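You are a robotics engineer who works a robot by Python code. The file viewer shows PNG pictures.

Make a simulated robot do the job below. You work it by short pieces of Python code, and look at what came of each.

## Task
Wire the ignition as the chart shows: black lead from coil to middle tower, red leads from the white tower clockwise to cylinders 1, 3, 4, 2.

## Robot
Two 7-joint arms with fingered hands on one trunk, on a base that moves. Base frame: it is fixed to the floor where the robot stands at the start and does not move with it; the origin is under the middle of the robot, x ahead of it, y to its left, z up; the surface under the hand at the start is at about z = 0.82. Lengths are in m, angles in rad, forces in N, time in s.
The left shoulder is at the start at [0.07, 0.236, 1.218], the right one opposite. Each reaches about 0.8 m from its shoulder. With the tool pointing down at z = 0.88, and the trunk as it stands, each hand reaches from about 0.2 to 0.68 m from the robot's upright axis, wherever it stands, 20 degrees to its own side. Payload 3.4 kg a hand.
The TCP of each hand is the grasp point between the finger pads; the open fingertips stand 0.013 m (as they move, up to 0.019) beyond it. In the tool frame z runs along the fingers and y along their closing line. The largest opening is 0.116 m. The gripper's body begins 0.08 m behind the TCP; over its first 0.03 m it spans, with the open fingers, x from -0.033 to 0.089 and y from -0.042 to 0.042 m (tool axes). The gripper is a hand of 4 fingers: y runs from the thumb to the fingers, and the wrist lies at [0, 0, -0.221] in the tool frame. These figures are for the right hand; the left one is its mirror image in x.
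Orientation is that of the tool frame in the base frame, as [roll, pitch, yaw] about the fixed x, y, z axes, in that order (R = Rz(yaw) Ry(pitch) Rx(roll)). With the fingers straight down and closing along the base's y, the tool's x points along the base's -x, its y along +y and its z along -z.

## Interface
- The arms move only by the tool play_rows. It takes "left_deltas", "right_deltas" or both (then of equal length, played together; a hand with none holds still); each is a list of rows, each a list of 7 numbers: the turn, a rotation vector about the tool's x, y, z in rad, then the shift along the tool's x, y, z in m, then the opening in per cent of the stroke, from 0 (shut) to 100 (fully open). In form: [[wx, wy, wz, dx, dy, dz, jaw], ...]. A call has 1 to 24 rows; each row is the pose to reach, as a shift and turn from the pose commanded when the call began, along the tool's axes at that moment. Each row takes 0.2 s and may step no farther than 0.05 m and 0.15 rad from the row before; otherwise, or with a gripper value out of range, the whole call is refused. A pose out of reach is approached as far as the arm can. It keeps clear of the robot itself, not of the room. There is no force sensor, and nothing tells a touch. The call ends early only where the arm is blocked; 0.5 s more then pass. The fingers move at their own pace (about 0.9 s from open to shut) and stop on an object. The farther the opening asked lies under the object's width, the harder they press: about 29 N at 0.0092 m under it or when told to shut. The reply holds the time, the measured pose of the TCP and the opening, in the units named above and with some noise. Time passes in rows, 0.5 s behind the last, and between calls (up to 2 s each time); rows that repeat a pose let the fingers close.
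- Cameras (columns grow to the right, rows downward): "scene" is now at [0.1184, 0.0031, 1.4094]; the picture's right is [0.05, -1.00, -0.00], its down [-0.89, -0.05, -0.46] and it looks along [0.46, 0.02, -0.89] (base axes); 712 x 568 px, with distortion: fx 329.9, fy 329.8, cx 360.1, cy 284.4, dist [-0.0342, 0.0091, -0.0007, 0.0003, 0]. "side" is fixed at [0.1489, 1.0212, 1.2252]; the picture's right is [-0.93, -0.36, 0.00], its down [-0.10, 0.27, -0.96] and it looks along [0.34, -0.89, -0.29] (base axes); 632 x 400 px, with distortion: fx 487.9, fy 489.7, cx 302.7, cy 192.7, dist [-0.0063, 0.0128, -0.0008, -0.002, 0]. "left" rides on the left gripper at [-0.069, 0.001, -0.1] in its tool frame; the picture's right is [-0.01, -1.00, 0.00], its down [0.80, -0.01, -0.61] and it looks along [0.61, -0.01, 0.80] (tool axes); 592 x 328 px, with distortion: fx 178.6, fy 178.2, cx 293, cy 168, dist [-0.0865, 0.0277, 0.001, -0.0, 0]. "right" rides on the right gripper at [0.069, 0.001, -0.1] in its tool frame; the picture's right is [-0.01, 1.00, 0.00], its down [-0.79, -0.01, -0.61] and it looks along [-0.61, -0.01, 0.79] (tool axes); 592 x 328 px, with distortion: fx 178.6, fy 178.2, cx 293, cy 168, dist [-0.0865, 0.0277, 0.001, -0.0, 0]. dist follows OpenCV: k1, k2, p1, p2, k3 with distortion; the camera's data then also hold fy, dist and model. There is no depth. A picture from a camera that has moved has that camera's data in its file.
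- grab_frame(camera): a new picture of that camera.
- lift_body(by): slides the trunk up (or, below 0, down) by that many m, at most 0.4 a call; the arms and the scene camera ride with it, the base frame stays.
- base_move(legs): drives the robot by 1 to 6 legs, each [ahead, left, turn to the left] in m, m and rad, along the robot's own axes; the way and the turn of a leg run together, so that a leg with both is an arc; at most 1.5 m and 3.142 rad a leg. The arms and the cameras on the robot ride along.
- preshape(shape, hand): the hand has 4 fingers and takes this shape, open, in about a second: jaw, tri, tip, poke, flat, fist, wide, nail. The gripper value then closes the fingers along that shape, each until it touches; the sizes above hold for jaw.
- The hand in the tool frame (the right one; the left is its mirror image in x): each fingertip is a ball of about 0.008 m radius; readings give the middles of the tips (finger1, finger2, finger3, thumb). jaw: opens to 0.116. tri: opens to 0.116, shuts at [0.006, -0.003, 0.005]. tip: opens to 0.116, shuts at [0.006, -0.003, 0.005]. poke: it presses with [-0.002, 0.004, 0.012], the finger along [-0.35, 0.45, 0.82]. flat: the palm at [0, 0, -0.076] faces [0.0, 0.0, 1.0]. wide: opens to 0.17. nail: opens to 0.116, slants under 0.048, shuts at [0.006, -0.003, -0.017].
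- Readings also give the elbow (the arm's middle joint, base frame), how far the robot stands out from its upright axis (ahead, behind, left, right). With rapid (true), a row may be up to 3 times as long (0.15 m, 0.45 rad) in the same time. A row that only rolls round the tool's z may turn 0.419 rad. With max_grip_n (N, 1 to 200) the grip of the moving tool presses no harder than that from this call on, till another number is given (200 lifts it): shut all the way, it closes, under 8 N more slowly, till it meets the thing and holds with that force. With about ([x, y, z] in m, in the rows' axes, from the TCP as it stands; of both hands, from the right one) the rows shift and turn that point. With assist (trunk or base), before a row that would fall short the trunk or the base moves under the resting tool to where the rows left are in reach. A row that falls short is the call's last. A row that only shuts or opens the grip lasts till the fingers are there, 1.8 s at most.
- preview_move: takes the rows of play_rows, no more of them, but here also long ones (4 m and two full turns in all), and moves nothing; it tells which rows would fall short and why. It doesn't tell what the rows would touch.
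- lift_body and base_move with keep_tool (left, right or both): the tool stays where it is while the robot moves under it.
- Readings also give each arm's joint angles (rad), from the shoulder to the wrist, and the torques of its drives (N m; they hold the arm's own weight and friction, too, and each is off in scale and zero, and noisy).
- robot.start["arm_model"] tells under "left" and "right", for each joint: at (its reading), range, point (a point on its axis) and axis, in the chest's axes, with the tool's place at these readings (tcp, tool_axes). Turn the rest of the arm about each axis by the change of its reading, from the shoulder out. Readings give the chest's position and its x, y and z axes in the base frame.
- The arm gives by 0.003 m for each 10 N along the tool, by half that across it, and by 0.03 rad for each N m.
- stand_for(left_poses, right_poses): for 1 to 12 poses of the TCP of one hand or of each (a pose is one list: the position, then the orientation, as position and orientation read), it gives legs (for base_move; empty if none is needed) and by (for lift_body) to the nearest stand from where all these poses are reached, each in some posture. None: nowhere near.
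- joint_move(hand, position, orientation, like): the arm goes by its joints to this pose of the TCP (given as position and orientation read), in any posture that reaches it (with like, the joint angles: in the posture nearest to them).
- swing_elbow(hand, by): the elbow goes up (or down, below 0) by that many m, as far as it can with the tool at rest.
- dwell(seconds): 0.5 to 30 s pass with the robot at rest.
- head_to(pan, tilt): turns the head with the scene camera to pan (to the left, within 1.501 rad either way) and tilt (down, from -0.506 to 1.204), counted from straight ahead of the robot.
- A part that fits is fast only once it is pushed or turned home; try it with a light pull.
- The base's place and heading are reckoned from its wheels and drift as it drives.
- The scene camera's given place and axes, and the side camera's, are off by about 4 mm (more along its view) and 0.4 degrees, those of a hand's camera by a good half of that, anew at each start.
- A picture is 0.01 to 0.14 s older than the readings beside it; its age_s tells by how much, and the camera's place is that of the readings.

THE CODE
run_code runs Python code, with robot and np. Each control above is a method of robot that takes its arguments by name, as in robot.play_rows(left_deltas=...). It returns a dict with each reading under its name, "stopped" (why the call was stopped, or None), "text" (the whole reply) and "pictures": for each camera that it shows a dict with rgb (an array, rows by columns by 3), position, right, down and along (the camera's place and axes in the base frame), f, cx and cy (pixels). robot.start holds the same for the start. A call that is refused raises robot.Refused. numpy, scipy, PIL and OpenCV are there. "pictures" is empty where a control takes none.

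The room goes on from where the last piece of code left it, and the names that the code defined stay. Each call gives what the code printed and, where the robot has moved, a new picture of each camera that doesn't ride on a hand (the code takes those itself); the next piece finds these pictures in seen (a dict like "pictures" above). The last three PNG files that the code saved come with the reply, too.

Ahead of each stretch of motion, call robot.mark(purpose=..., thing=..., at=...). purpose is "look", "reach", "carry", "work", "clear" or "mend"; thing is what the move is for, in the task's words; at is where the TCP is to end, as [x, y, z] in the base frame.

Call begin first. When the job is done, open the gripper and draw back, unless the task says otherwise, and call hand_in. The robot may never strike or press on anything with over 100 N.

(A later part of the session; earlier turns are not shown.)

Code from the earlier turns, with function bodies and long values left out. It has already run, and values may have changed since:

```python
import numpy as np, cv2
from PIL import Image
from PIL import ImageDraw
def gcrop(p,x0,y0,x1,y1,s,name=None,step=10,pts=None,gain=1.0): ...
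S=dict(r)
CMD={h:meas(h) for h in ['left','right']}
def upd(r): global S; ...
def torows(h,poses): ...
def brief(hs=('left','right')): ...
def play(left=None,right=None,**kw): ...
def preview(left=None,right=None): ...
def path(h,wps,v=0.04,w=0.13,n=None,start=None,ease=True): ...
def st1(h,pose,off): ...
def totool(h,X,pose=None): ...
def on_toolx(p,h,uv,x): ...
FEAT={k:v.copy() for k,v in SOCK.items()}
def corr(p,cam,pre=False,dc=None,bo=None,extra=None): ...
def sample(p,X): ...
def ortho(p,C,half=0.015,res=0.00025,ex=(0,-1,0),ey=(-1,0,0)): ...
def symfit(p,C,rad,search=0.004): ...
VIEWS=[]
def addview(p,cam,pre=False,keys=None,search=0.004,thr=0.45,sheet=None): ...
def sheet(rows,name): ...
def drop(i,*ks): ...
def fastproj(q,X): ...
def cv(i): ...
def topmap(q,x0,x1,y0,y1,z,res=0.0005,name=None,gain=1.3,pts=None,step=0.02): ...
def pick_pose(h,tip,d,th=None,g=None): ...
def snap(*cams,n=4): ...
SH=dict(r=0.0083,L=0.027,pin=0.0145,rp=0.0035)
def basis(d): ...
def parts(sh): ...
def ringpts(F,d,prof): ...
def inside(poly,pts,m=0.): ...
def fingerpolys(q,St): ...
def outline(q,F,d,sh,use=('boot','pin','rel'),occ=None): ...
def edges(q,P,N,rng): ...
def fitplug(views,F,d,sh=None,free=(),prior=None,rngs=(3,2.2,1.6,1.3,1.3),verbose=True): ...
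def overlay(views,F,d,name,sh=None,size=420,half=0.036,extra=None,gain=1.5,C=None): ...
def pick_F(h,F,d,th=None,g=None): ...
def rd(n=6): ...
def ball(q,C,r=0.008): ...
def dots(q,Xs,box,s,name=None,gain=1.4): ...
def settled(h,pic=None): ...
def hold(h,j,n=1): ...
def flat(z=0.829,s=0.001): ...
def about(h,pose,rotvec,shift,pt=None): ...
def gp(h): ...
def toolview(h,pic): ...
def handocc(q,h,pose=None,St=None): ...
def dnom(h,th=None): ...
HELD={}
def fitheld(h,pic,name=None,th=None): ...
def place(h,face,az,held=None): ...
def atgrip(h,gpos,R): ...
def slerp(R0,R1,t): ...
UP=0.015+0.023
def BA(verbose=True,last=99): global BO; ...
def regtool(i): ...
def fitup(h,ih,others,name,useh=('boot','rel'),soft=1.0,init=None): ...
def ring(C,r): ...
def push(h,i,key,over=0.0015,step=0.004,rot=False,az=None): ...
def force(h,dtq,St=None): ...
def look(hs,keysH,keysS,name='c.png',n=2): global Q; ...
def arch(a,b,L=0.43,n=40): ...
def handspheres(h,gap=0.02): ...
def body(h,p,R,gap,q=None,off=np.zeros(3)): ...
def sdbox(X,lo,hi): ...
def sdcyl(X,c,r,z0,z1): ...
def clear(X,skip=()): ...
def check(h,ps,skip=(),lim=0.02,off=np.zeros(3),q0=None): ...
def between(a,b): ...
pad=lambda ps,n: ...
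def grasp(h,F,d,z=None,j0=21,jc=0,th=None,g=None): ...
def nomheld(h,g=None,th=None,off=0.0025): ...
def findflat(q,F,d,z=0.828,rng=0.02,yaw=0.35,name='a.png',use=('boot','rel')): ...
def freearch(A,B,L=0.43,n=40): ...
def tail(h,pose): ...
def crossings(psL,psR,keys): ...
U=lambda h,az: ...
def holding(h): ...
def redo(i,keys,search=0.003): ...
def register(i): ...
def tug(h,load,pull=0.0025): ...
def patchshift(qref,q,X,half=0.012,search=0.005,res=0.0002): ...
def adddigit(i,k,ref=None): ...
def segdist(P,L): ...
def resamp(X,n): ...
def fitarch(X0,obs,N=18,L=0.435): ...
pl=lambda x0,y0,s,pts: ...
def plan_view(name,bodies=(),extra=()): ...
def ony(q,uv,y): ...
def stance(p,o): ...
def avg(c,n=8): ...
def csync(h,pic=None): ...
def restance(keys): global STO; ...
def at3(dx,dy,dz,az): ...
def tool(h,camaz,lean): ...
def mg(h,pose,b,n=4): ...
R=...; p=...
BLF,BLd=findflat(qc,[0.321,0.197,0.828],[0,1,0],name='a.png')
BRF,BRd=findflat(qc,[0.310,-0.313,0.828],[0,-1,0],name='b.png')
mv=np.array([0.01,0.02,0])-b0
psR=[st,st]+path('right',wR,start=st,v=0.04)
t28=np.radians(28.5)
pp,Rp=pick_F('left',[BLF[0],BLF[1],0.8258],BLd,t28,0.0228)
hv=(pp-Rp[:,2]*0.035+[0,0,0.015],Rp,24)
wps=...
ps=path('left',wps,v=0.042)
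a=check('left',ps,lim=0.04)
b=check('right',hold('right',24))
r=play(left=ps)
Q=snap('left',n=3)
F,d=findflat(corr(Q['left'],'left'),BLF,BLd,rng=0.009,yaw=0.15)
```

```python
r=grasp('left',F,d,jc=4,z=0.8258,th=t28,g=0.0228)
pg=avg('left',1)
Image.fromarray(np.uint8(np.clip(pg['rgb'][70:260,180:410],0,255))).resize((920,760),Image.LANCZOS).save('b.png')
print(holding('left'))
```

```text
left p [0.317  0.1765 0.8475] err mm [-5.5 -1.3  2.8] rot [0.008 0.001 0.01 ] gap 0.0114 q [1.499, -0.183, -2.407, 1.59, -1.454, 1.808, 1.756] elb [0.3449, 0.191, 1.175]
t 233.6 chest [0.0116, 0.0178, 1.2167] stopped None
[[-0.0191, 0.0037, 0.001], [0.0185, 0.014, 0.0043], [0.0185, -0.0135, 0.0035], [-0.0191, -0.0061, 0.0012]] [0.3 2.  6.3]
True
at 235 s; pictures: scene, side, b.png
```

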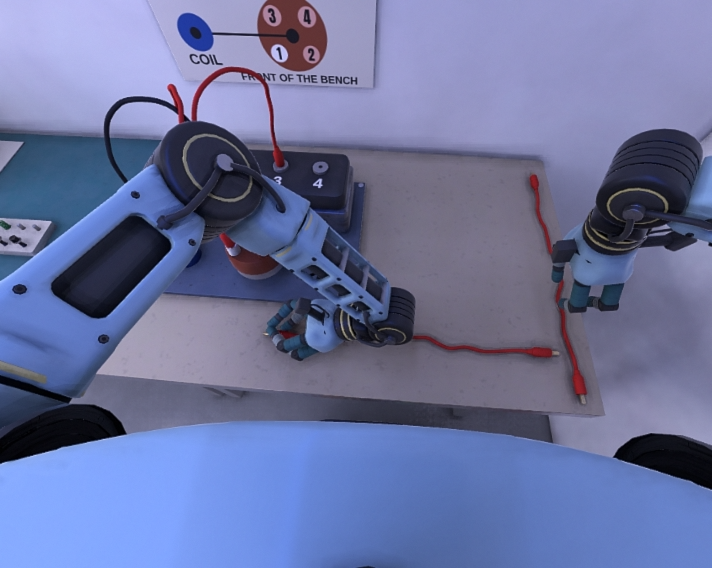

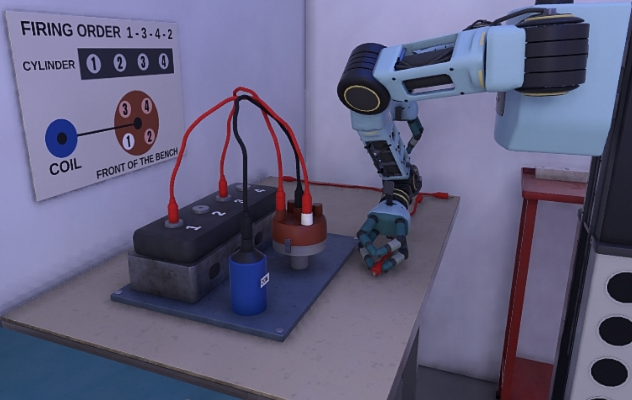

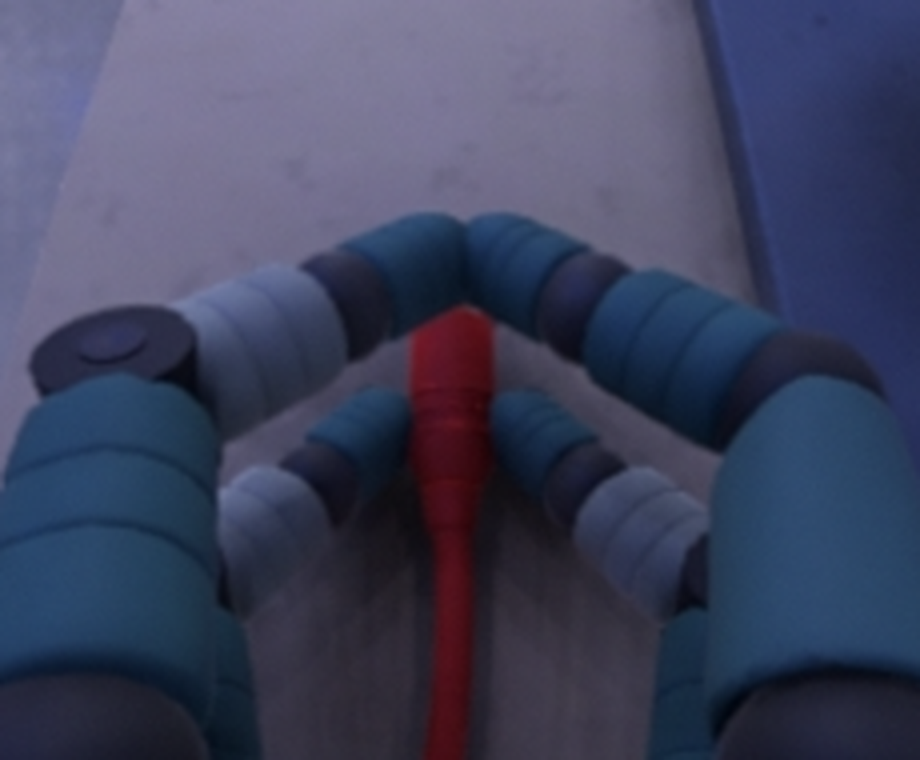

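```python
jl=4;nomheld('left',0.0228,t28)
p0=CMD['left'];ax=np.array([-1.,0,0])
psL=path('left',[(*about('left',p0,ax*np.radians(10),[0,-0.002,0.025]),jl),(*about('left',p0,ax*np.radians(50),[0,-0.015,0.065]),jl)],v=0.02)
t26=np.radians(26.5)
ppR,RpR=pick_F('right',[BRF[0],BRF[1]+0.02,0.8274],BRd,t26,0.0228)
hvR=(ppR-RpR[:,2]*0.035+[0,0,0.018],RpR,24)
psR=hold('right',24,3)+path('right',[hvR],v=0.03)
n=max(len(psL),len(psR));a=check('left',pad(psL,n));b=check('right',pad(psR,n));between(a,b)
t=preview(pad(psL,n),pad(psR,n));print(t)
if t.startswith('every row'):
    robot.mark(purpose='reach',thing='red lead for cylinder 4, right plug',at=[float(x) for x in ppR])
    r=play(left=psL,right=psR);brief()
    Q=snap('right',n=2)
    F,d=findflat(corr(Q['right'],'right'),BRF+[0,0.02,0],BRd,rng=0.024,yaw=0.25)
    print(F,d,holding('left'))
    Image.fromarray(np.uint8(np.clip(Q['right']['rgb'],0,255))).resize((1184,656),Image.LANCZOS).save('b.png')
```

```text
left 10 rows; margin 0.2 {'table': (0.016, 'finger', 0)}
right 10 rows; margin 0.14 {}
arms apart [0.16 0.17 0.19 0.17 0.15 0.14 0.13 0.12 0.1  0.09]
every row is in reach
left fingertips at the last pose, as now bent (base frame): [[0.315, 0.193, 0.903], [0.305, 0.157, 0.892], [0.332, 0.156, 0.893], [0.325, 0.193, 0.903]]
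right fingertips at the last pose, as now bent (base frame): [[0.286, -0.258, 0.895], [0.287, -0.241, 0.861], [0.331, -0.242, 0.861], [0.33, -0.259, 0.895]]
left p [0.3187 0.1738 0.8993] err mm [-3.8 -2.  -0.4] rot [0.001 0.001 0.007] gap 0.0114 q [1.881, 0.604, -2.227, 2.334, -1.719, 1.255, 1.672] elb [0.3132, 0.393, 1.2723]
right p [ 0.31   -0.2459  0.8799] err mm [-2.7 -2.3 -0.3] rot [ 0.001  0.002 -0.006] gap 0.0274 q [1.529, 0.276, -2.353, 1.948, -1.681, 1.939, 1.82] elb [0.35, -0.2686, 1.1843]
t 240.4 chest [0.0123, 0.0181, 1.2165] stopped None
F [ 0.3061 -0.3005  0.828 ] d [-0.0197 -0.9998  0.0001] sd [0.17 0.36 0.21 0.01 0.01] rms 0.2 {}
[ 0.3061 -0.3005  0.828 ] [-0.0197 -0.9998  0.0001] True
at 243 s; pictures: scene, side, a.png, b.png
```

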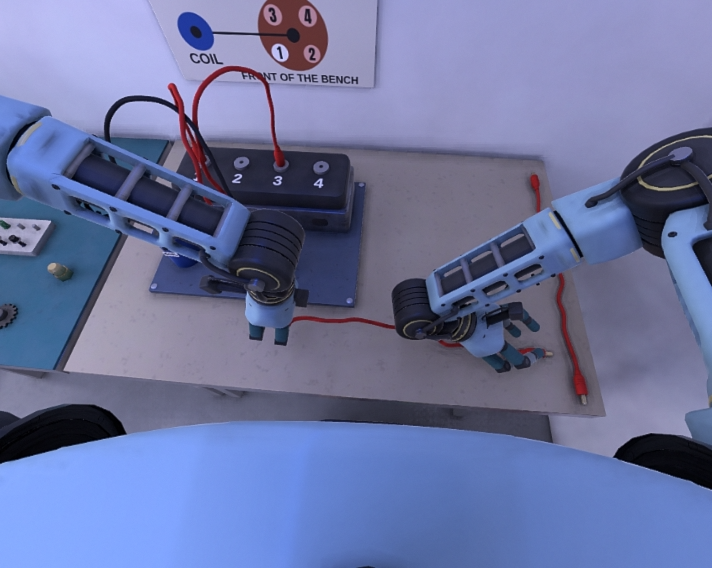

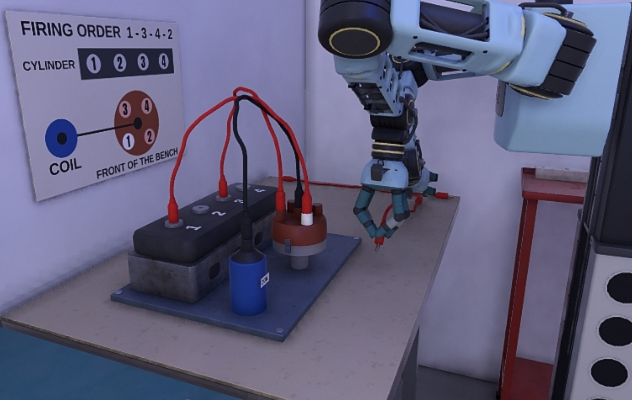

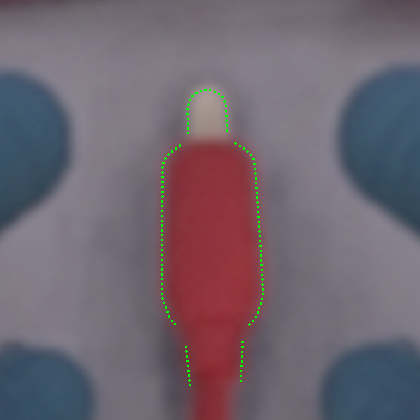

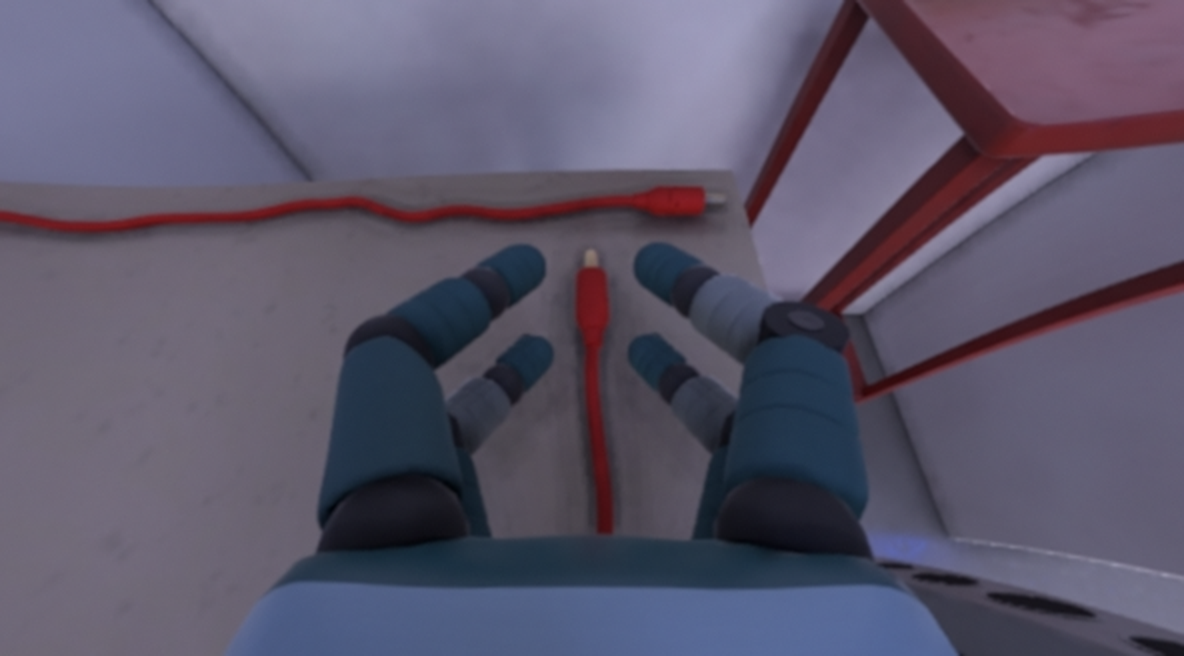

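```python
r=grasp('right',F,d,jc=3,z=0.8274,th=t26,g=0.0228)
pg=avg('right',1)
Image.fromarray(np.uint8(np.clip(pg['rgb'][70:260,180:410],0,255))).resize((920,760),Image.LANCZOS).save('b.png')
print(holding('right'),holding('left'))
```

```text
right p [ 0.308  -0.2823  0.8504] err mm [ 0.6 -0.7  3.8] rot [ 0.    -0.004  0.002] gap 0.0073 q [1.499, 0.33, -2.454, 1.939, -1.798, 1.861, 1.801] elb [0.3407, -0.2873, 1.1726]
t 248.2 chest [0.0122, 0.0177, 1.2165] stopped None
[[0.0188, 0.0056, 0.0013], [-0.0188, 0.0143, 0.005], [-0.0192, -0.0128, 0.0056], [0.0188, -0.0054, 0.0018]] [0.1 1.  0.6]
True True
at 250 s; pictures: scene, side, b.png
```

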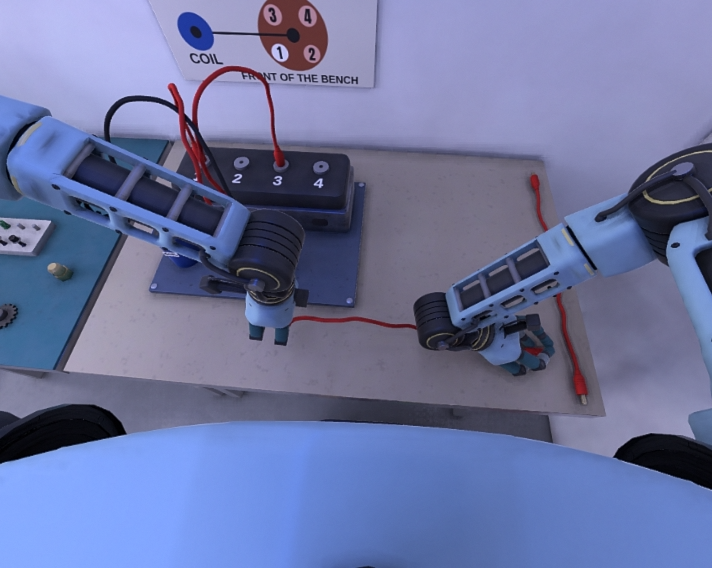

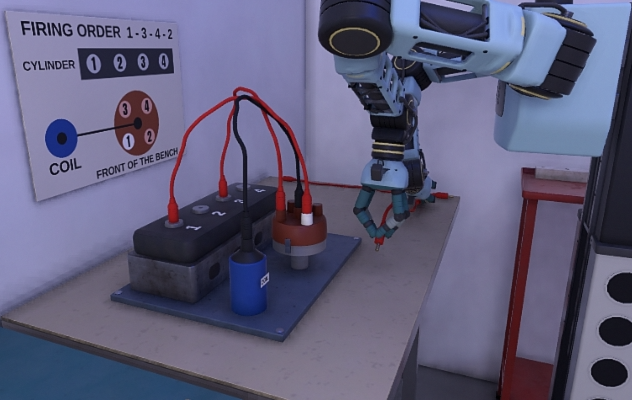

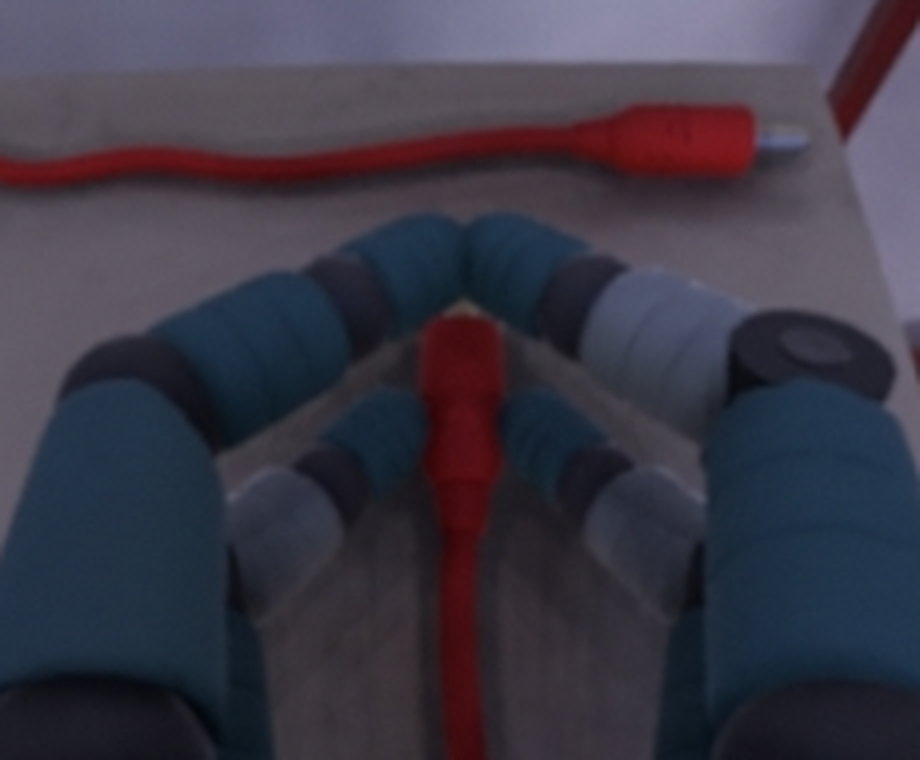

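```python
jr=3;nomheld('right',0.0228,t26)
uL=-37
hL=place('left',FEAT['t4']+[0,0,UP],uL)
wl=[(*atgrip('left',[0.335,0.135,0.95],tool('left',80,-2)),jl),(*atgrip('left',[0.41,0.12,1.015],tool('left',25,20)),jl),(*atgrip('left',[0.475,0.16,1.025],U('left',-25)),jl),(*hL,jl)]
psL=path('left',wl,v=0.03,w=0.125)
p0=CMD['right'];ax=np.array([1.,0,0])
wr=[(*about('right',p0,ax*np.radians(8),[0,0.006,0.025]),jr),(*about('right',p0,ax*np.radians(45),[0.03,0.06,0.10]),jr),(*atgrip('right',[0.43,-0.12,0.99],U('right',-95)),jr),(*atgrip('right',[0.48,-0.05,1.0],U('right',-100)),jr)]
psR=path('right',wr,n=len(psL))
print(len(psL),len(psR))
a=check('left',psL,lim=0.03);b=check('right',psR);between(a,b);crossings(psL,psR,['3'])
print(preview(psL,psR))
plan_view('a.png',[a[-1],b[-1]],[freearch(tail('left',psL[-1]),tail('right',psR[-1]))])
```

```text
20 20
left 20 rows; margin 0.15 {'archK': (0.024, 'camera', 6), 'tM': (0.03, 'finger', 19), 'arch3': (0.028, 'finger', 19)}
right 20 rows; margin 0.14 {'table': (0.015, 'finger', 0)}
arms apart [0.13 0.14 0.15 0.15 0.16 0.18 0.19 0.21 0.22 0.23 0.23 0.23 0.22 0.22 0.22 0.21 0.2  0.18 0.17 0.17]
span, height over ['3'] [[0.4, None], [0.39, None], [0.38, None], [0.37, None], [0.36, None], [0.35, None], [0.34, None], [0.33, None], [0.33, None], [0.32, None], [0.31, None], [0.3, None], [0.3, None], [0.29, None], [0.28, None], [0.28, None], [0.27, None], [0.26, None], [0.25, None], [0.25, None]]
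every row is in reach
left fingertips at the last pose, as now bent (base frame): [[0.51, 0.185, 0.996], [0.488, 0.213, 1.012], [0.472, 0.192, 1.012], [0.504, 0.177, 0.996]]
right fingertips at the last pose, as now bent (base frame): [[0.467, -0.084, 0.99], [0.466, -0.048, 1.004], [0.492, -0.053, 1.004], [0.478, -0.086, 0.99]]
at 252 s; pictures: scene, side, a.png
```

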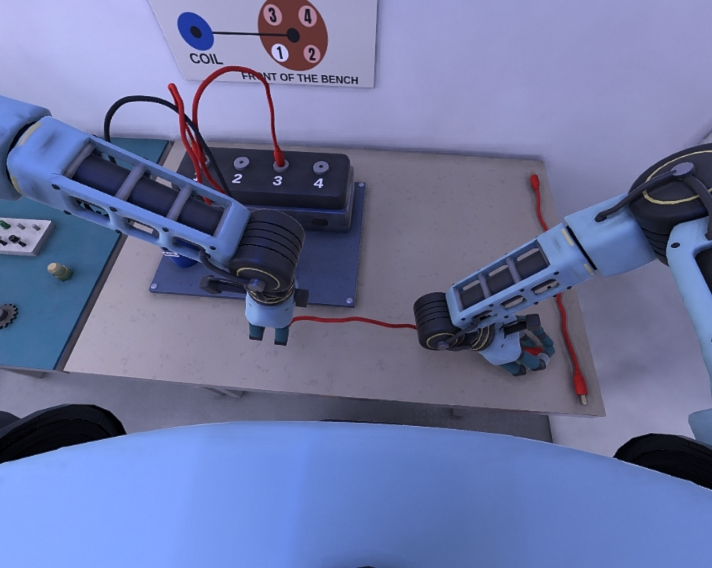

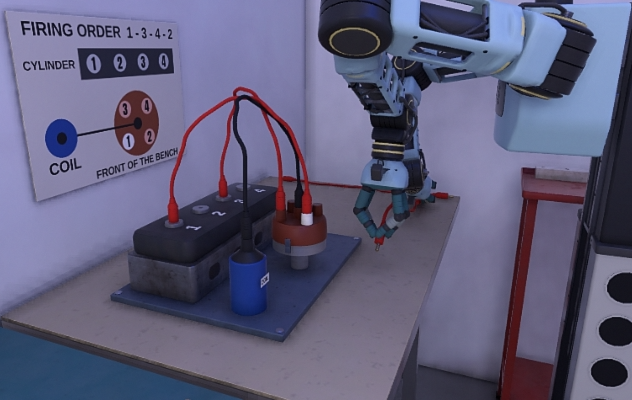

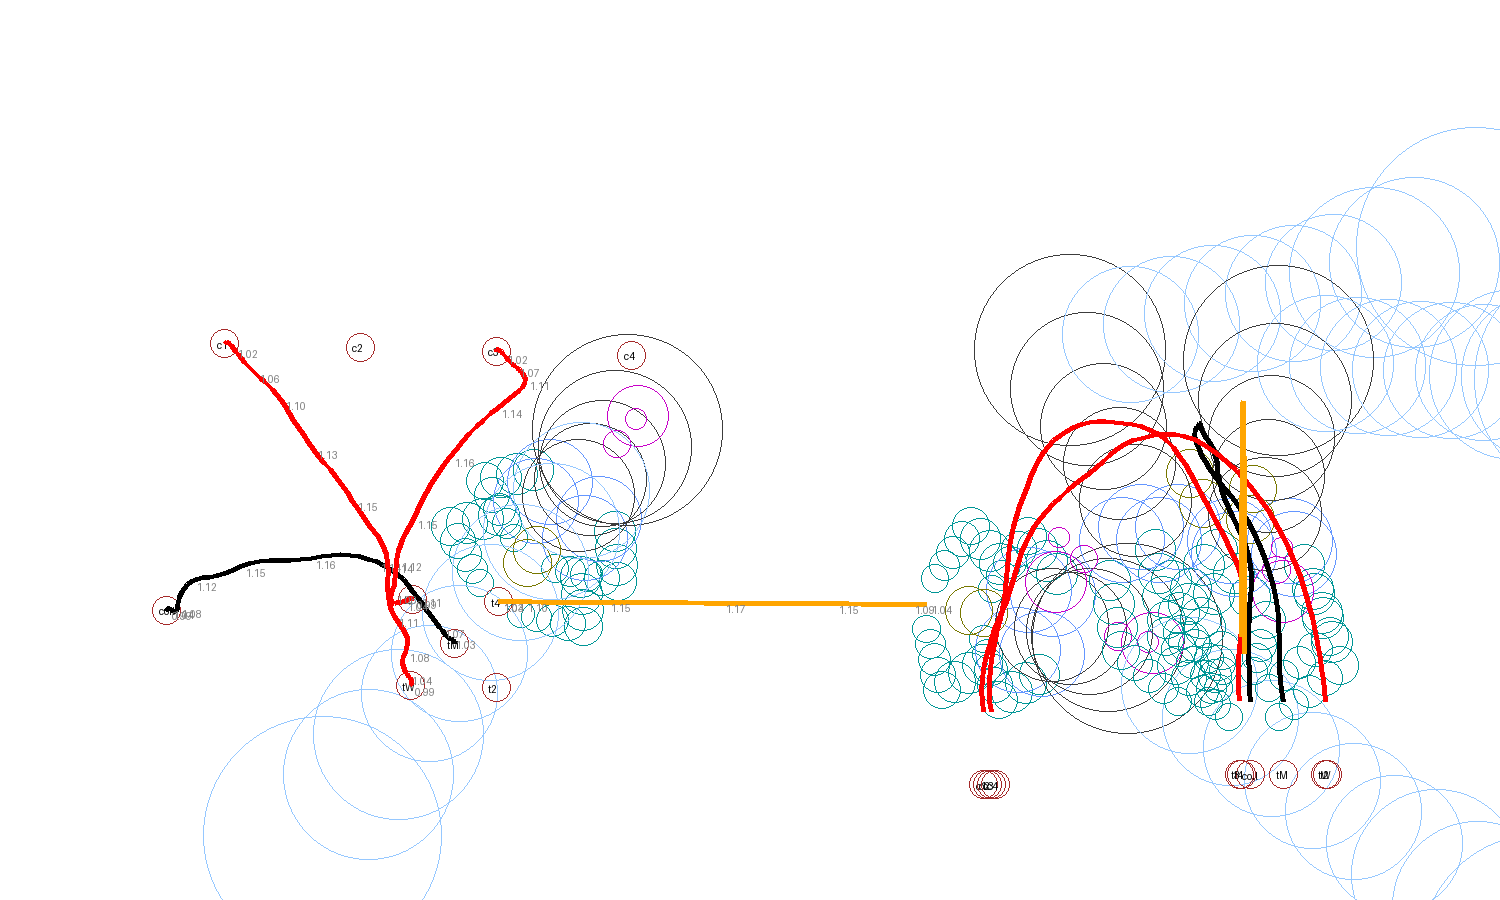

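```python
wr[-1]=(*atgrip('right',[0.455,-0.05,1.0],U('right',-100)),jr);wr[-2]=(*atgrip('right',[0.415,-0.12,0.99],U('right',-95)),jr)
psR=path('right',wr,n=len(psL))
robot.mark(purpose='carry',thing='red lead 4 to tower 4',at=[float(x) for x in hL[0]])
r=play(left=psL,right=psR);brief()
print(holding('left'),holding('right'))
Q=snap('left','scene','side',n=1)
Image.fromarray(np.uint8(np.clip(Q['left']['rgb'],0,255))).resize((1184,656),Image.LANCZOS).save('a.png')
gcrop(Q['side'],180,60,380,260,5,'b.png',step=20)
```

```text
left p [0.497  0.1911 1.0068] err mm [-1.6 -0.3  1. ] rot [0.005 0.002 0.011] gap 0.0114 q [1.759, 0.318, -1.946, 1.154, -1.21, 1.857, -1.431] elb [0.3453, 0.3161, 1.2578]
right p [ 0.4505 -0.0704  1.    ] err mm [-2.1 -1.4  3.9] rot [ 0.002 -0.001  0.007] gap 0.0073 q [1.836, 0.918, -1.927, 2.028, -1.312, 0.935, 1.169] elb [0.2655, -0.417, 1.2572]
t 257.4 chest [0.0138, 0.0197, 1.2169] stopped None
True True
at 260 s; pictures: scene, side, a.png, b.png
```

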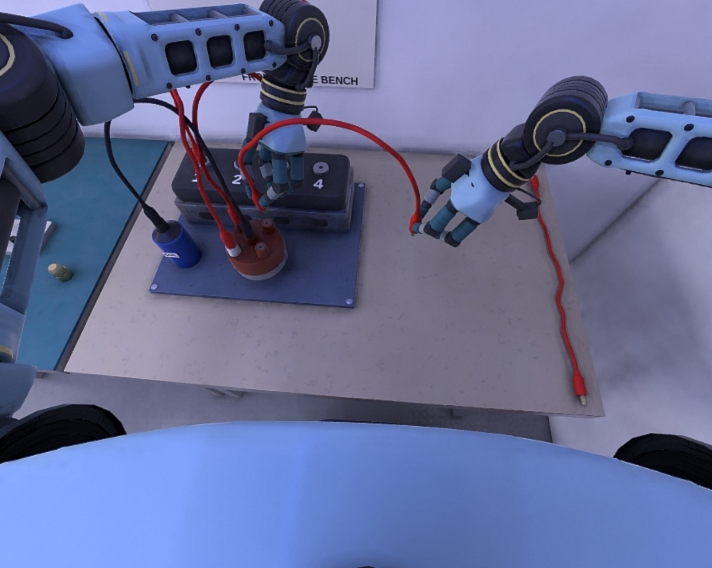

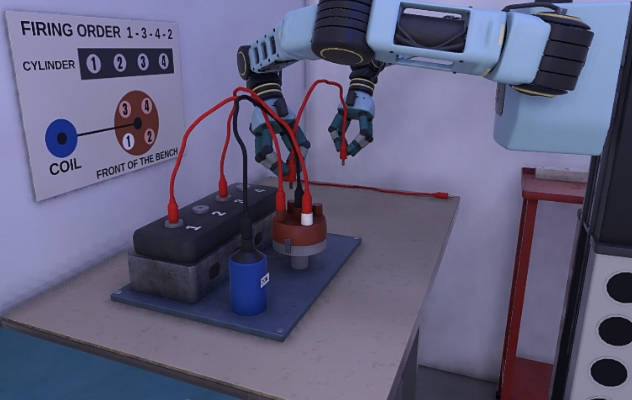

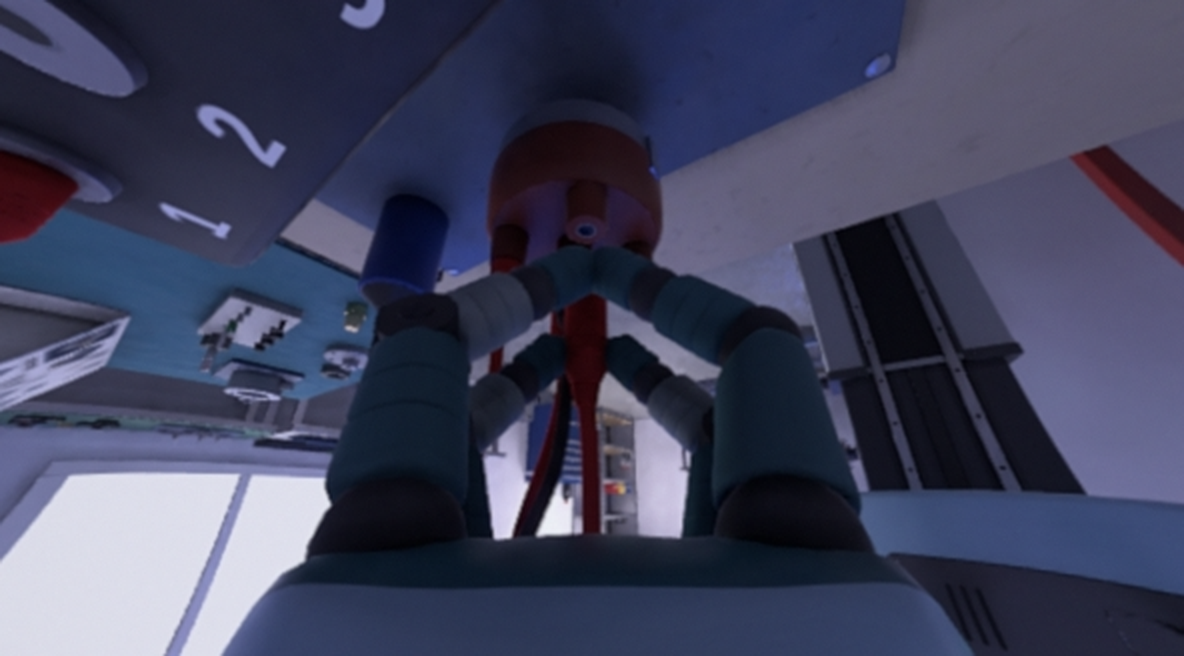

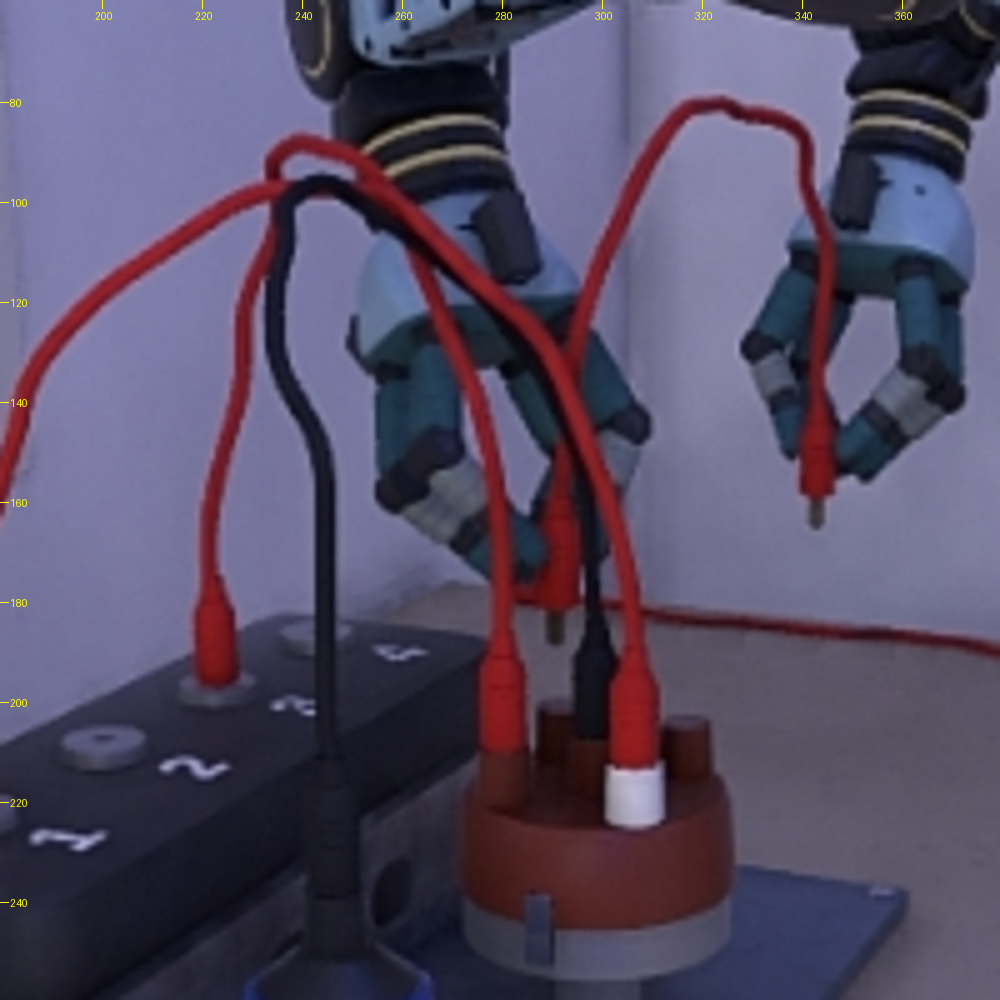

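```python
idx=look(['left'],{'left':['t4','sFR']},['t2','t4','c4','sFR','sFL','sBR'],name='c.png',n=1)
i=idx['left']
for k in ('d2',): adddigit(i,k)
register(i)
F,d,vs=fitup('left',i,[(corr(Q['side'],'side'),('pin',),1),(cv(idx['scene']),('boot','pin','rel'),1)],None)
overlay(vs,F,d,'b.png',extra=ring(FEAT['t4'],0.004))
print(F,d,FEAT['t4'])
```

```text
62 left ex [-0.7 -0.1 -0.6  0.2 -0.1  0.6] {'t4': 0.2, 'sFR': 0.4}
63 scene ex [-0.1 -0.   0.1 -0.2 -0.1 -0. ] {'t2': 0.7, 't4': 0.6, 'c4': 0.5, 'sFR': 1.3, 'sFL': 0.2, 'sBR': 0.4}
d2 ncc 0.97 [0.4 0.2 0. ]
62 left ex [-0.8 -0.2 -0.1  0.4  0.8  0.6] {'t4': 0.4, 'sFR': 0.8, 'd2': 0.1}
F [0.4815 0.2027 0.9906] d [-0.0719  0.0286 -0.997 ] sd [0.38 0.25 0.26 0.03 0.01] rms 0.85 {}
left g 0.0215 off-axis [ 1.  -0.9  0.5] theta 24.5 side -1.1 tip [0.4804 0.2031 0.9757]
[0.4815 0.2027 0.9906] [-0.0719  0.0286 -0.997 ] [0.4819 0.2036 0.9506]
at 263 s; pictures: c.png, b.png
```

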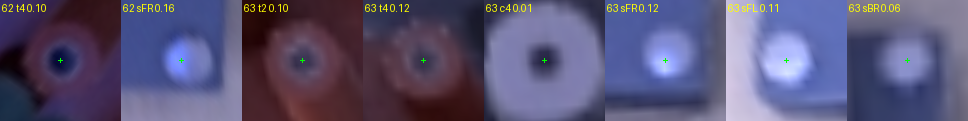

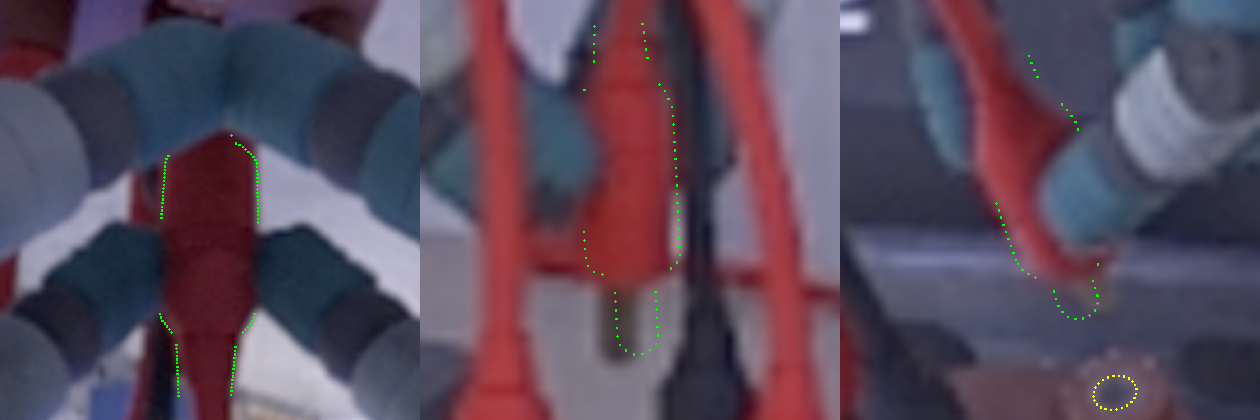

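```python
oth=[(corr(Q['side'],'side'),('pin',),1),(cv(idx['scene']),('boot','pin','rel'),1)]
res=[]
for th in (29,33,37):
    nomheld('left',0.0228,np.radians(th),off=0.001)
    F,d,vs=fitup('left',i,oth,None,soft=2.0);res.append((F,d,vs,HELD['left']))
overlay(res[1][2],res[1][0],res[1][1],'b.png',extra=ring(FEAT['t4'],0.004))
overlay(res[0][2],res[0][0],res[0][1],'a.png',extra=ring(FEAT['t4'],0.004))
```

```text
F [0.484  0.2014 0.9899] d [ 0.0741 -0.0585 -0.9955] sd [0.25 0.19 0.26 0.02 0.01] rms 0.78 {}
left g 0.0224 off-axis [ 0.2 -1.   0.1] theta 34.3 side -0.1 tip [0.4851 0.2005 0.9749]
F [0.484  0.2016 0.9893] d [ 0.0915 -0.0492 -0.9946] sd [0.23 0.19 0.28 0.02 0.  ] rms 0.67 {}
left g 0.0229 off-axis [-0.2 -0.7 -0.1] theta 34.7 side 0.9 tip [0.4853 0.2008 0.9744]
F [0.484  0.2014 0.9897] d [ 0.0782 -0.0596 -0.9952] sd [0.25 0.19 0.26 0.02 0.  ] rms 0.74 {}
left g 0.0226 off-axis [ 0.1 -0.9  0.1] theta 34.5 side -0.1 tip [0.4852 0.2005 0.9748]
at 263 s; pictures: b.png, a.png
```

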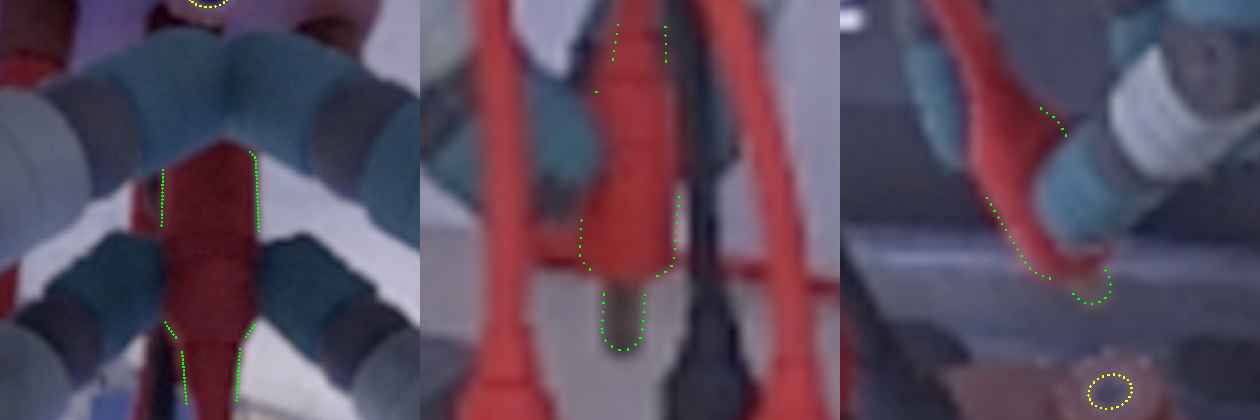

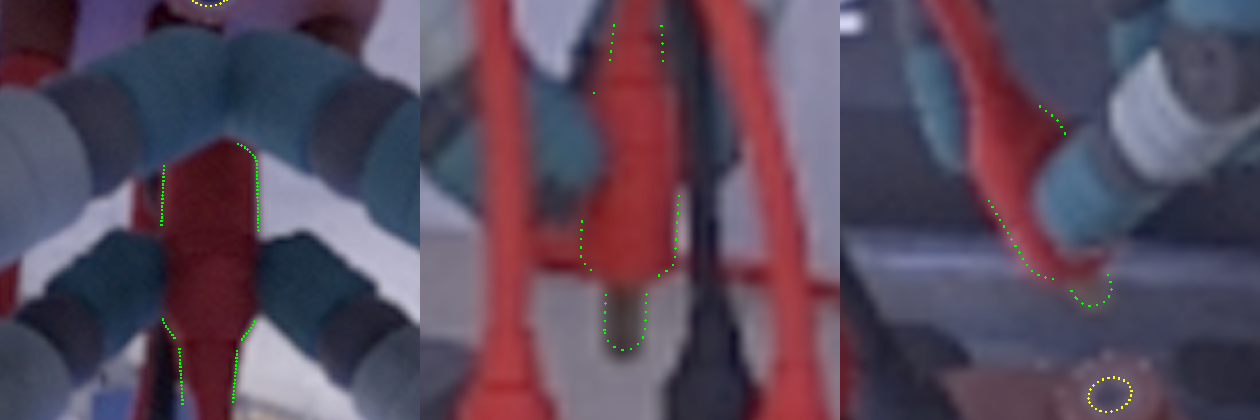

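```python
Ft=np.mean([r_[3][0] for r_ in res],0);dt=np.mean([r_[3][1] for r_ in res],0);dt/=np.linalg.norm(dt);HELD['left']=(Ft,dt)
cm=CMD['left'];CMD['left']=regtool(i)
uL=-40
h2=place('left',FEAT['t4']+[0,0,0.019],uL)
ps=path('left',[(*h2,jl)],v=0.007,w=0.04)
ext=ps+[(h2[0]-[0,0,0.027],h2[1],jl)]
check('left',ext,skip=('t4',));t=preview(ext);print(t)
if t.startswith('every row'):
    robot.mark(purpose='carry',thing='red lead 4 to tower 4',at=[float(x) for x in h2[0]])
    r=play(left=ps);brief(['left'])
    idx=look(['left'],{'left':['sFR']},['t2','c4','sFR','sFL','sBR'],name='c.png',n=2)
    i=idx['left'];adddigit(i,'d2');register(i)
    oth=[(corr(Q['side'],'side'),('pin',),1),(cv(idx['scene']),('boot','pin','rel'),1)]
    F,d,vs=fitup('left',i,oth,None,soft=2.0)
    overlay(vs,F,d,'b.png',extra=ring(FEAT['t4'],0.004))
    print(F,d,FEAT['t4'])
else: CMD['left']=cm
```

```text
left 5 rows; margin 0.12 {'cap': (0.013, 'finger', 4)}
every row is in reach
left fingertips at the last pose, as now bent (base frame): [[0.508, 0.185, 0.946], [0.489, 0.214, 0.965], [0.471, 0.193, 0.965], [0.501, 0.177, 0.946]]
left p [0.4939 0.1923 0.9847] err mm [-0.9  0.4 -0.1] rot [-0.002 -0.004 -0.003] gap 0.0114 q [1.695, 0.232, -1.981, 1.052, -1.241, 1.901, -1.525] elb [0.3525, 0.2961, 1.2391]
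t 266.4 chest [0.0141, 0.0197, 1.2169] stopped None
64 left ex [ 0.3 -0.  -0.4  0.2  0.3  0.1] {'sFR': 0.1}
65 scene ex [-0.1 -0.   0.1 -0.1 -0.1  0.1] {'t2': 0.5, 'c4': 0.4, 'sFR': 1.3, 'sFL': 0.3, 'sBR': 0.4}
d2 ncc 0.97 [-1. -1.  0.]
64 left ex [-0.3  0.3 -1.1 -0.  -0.5  0.6] {'sFR': 0.2, 'd2': 0.1}
F [0.4804 0.2045 0.9676] d [ 0.0099  0.0069 -0.9999] sd [0.25 0.24 0.31 0.02 0.01] rms 0.68 {}
left g 0.0239 off-axis [-1.  -0.6 -0.7] theta 34.5 side 0.9 tip [0.4805 0.2046 0.9526]
[0.4804 0.2045 0.9676] [ 0.0099  0.0069 -0.9999] [0.4819 0.2036 0.9506]
at 269 s; pictures: scene, side, c.png, b.png
```

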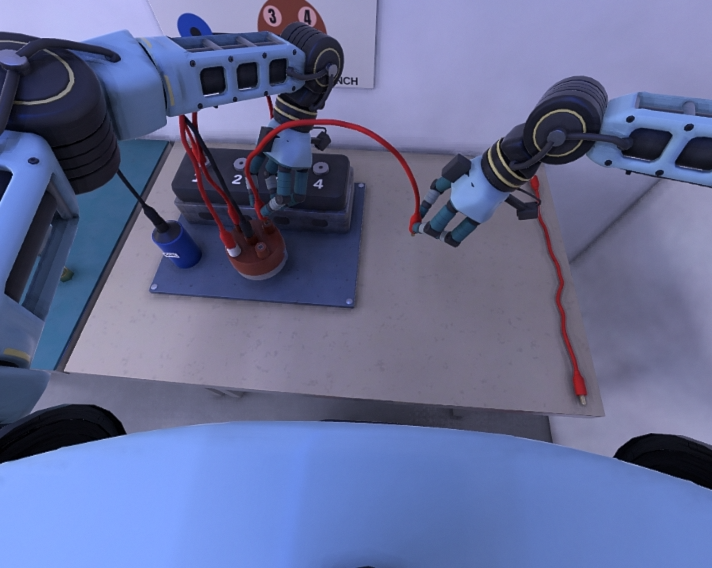

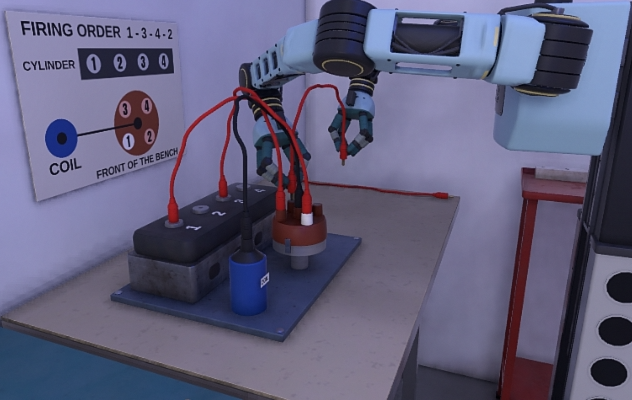

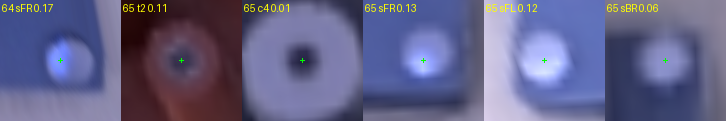

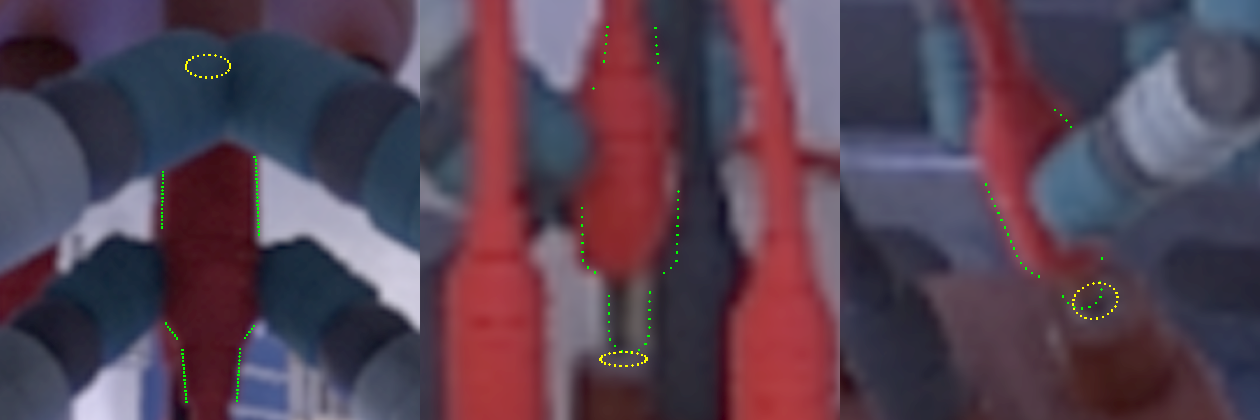

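```python
Q2=snap('side','scene',n=4)
qs=corr(Q2['side'],'side');qc=corr(Q2['scene'],'scene',extra=VIEWS[idx['scene']]['ex'])
def zoom(q,C,half,s,pts=(),gain=1.8):
    uv=fastproj(q,np.array([C]))[0];x0,y0=int(uv[0]-half),int(uv[1]-half)
    im=np.clip(q['rgb'][y0:y0+2*half,x0:x0+2*half].astype(np.float32)*gain,0,255).astype(np.uint8)
    W=Image.fromarray(im).resize((2*half*s,2*half*s),Image.BICUBIC);dr=ImageDraw.Draw(W)
    for P,col in pts:
        for u,v in fastproj(q,np.array(P)): X=(u-x0+.5)*s;Y=(v-y0+.5)*s;dr.ellipse([X-1,Y-1,X+1,Y+1],fill=col)
    return W
def side2(ims,name):
    W=Image.new('RGB',(sum(i.width for i in ims),max(i.height for i in ims)));x=0
    for im in ims: W.paste(im,(x,0));x+=im.width
    W.save(name)
T=FEAT['t4'];axis=np.array([T+[0,0,z] for z in np.arange(0,0.06,0.002)])
pts=[(ring(T,0.004),'yellow'),(ring(T,0.0085),'cyan'),(axis,'lime'),(ring(FEAT['t2'],0.0085),'cyan'),(ring(FEAT['t3'],0.0085),'cyan')]
side2([zoom(qs,T+[0,0,0.015],26,14,pts),zoom(qc,T+[0,0,0.015],20,18,pts)],'a.png')
uv=fastproj(qs,np.array([T+[0,0,0.009]]))[0];print(uv)
im=qs['rgb'].astype(float);r0=int(round(uv[1]));c0_=int(round(uv[0]))
print(np.arange(c0_-6,c0_+7));print(im[r0-2:r0+3,c0_-6:c0_+7].mean(2).round())
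```

```text
[291.6904 195.8062]
[286 287 288 289 290 291 292 293 294 295 296 297 298]
[[93. 95. 95. 99. 52. 20. 31. 58. 41. 18. 21. 23. 22.]
 [94. 93. 93. 98. 52. 23. 35. 57. 37. 17. 21. 23. 23.]
 [93. 89. 92. 98. 52. 26. 36. 57. 35. 17. 21. 23. 23.]
 [92. 89. 89. 95. 52. 27. 41. 59. 36. 18. 23. 23. 23.]
 [92. 88. 84. 91. 55. 26. 40. 57. 39. 19. 23. 22. 22.]]
at 275 s; pictures: a.png
```

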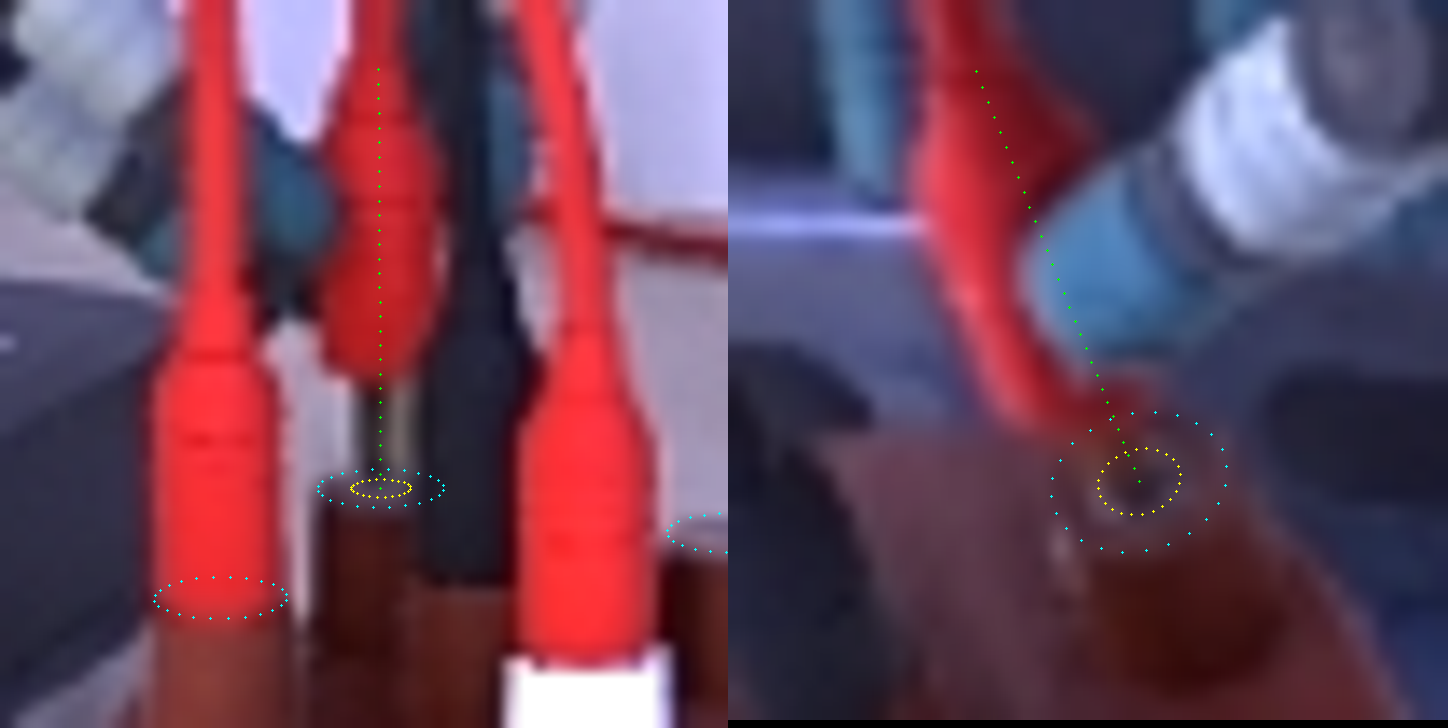

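```python
ims=[]
for dy in (0,0.0015,0.003):
    Fc=T+[-0.36*dy,dy,0.018]
    P_=outline(qc,Fc,np.array([0,0,-1.]),SH,('boot','pin','rel'))[0]
    W=zoom(qc,T+[0,0,0.02],16,15,[(ring(T,0.004),'yellow')],gain=2.0);dr=ImageDraw.Draw(W)
    uv=fastproj(qc,np.array([T+[0,0,0.02]]))[0];x0,y0=int(uv[0]-16),int(uv[1]-16)
    for u,v in P_: X=(u-x0+.5)*15;Y=(v-y0+.5)*15;dr.ellipse([X-1,Y-1,X+1,Y+1],fill='lime')
    ims.append(W)
side2(ims,'a.png')
print(SH)
p,R=regtool(i);print('hand-only plug',p+R@Ft,R@dt)
```

```text
Traceback (most recent call last):
  File "code106", line 7, in <module>
    for u,v in P_: X=(u-x0+.5)*15;Y=(v-y0+.5)*15;dr.ellipse([X-1,Y-1,X+1,Y+1],fill='lime')
        ^^^
ValueError: too many values to unpack (expected 2)
at 275 s; pictures: none, as the robot has not moved
```

```python
ims=[]
for dy in (0,0.0015,0.003):
    Fc=T+[-0.36*dy,dy,0.018]
    P_=outline(qc,Fc,np.array([0,0,-1.]),SH,('boot','pin','rel'))[0]
    ims.append(zoom(qc,T+[0,0,0.02],16,15,[(ring(T,0.004),'yellow'),(P_,'lime')],gain=2.0))
side2(ims,'a.png')
print(SH)
p,R=regtool(i);print('hand-only plug',p+R@Ft,R@dt)
```

```text
Traceback (most recent call last):
  File "code107", line 5, in <module>
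    ims.append(zoom(qc,T+[0,0,0.02],16,15,[(ring(T,0.004),'yellow'),(P_,'lime')],gain=2.0))
               ~~~~^^^^^^^^^^^^^^^^^^^^^^^^^^^^^^^^^^^^^^^^^^^^^^^^^^^^^^^^^^^^^^^^^^^^^^^
  File "code105", line 8, in zoom
    for u,v in fastproj(q,np.array(P)): X=(u-x0+.5)*s;Y=(v-y0+.5)*s;dr.ellipse([X-1,Y-1,X+1,Y+1],fill=col)
                          ~~~~~~~~^^^
ValueError: setting an array element with a sequence. The requested array has an inhomogeneous shape after 1 dimensions. The detected shape was (6,) + inhomogeneous part.
at 275 s; pictures: none, as the robot has not moved
```

```python
p,R=regtool(i);print('hand-only plug',p+R@Ft,R@dt, SH)
for n,dy in zip('abc',(0,0.0015,0.003)):
    overlay([dict(q=qs,use=('boot','pin','rel')),dict(q=qc,use=('boot','pin','rel'))],T+[-0.36*dy,dy,0.018],np.array([0,0,-1.]),n+'.png',extra=ring(T,0.004),half=0.028,size=500,gain=2.0)
```

```text
hand-only plug [0.4813 0.2036 0.9689] [ 0.0023 -0.0028 -1.    ] {'r': 0.0083, 'L': 0.027, 'pin': 0.015, 'rp': 0.0035}
at 275 s; pictures: a.png, b.png, c.png
```

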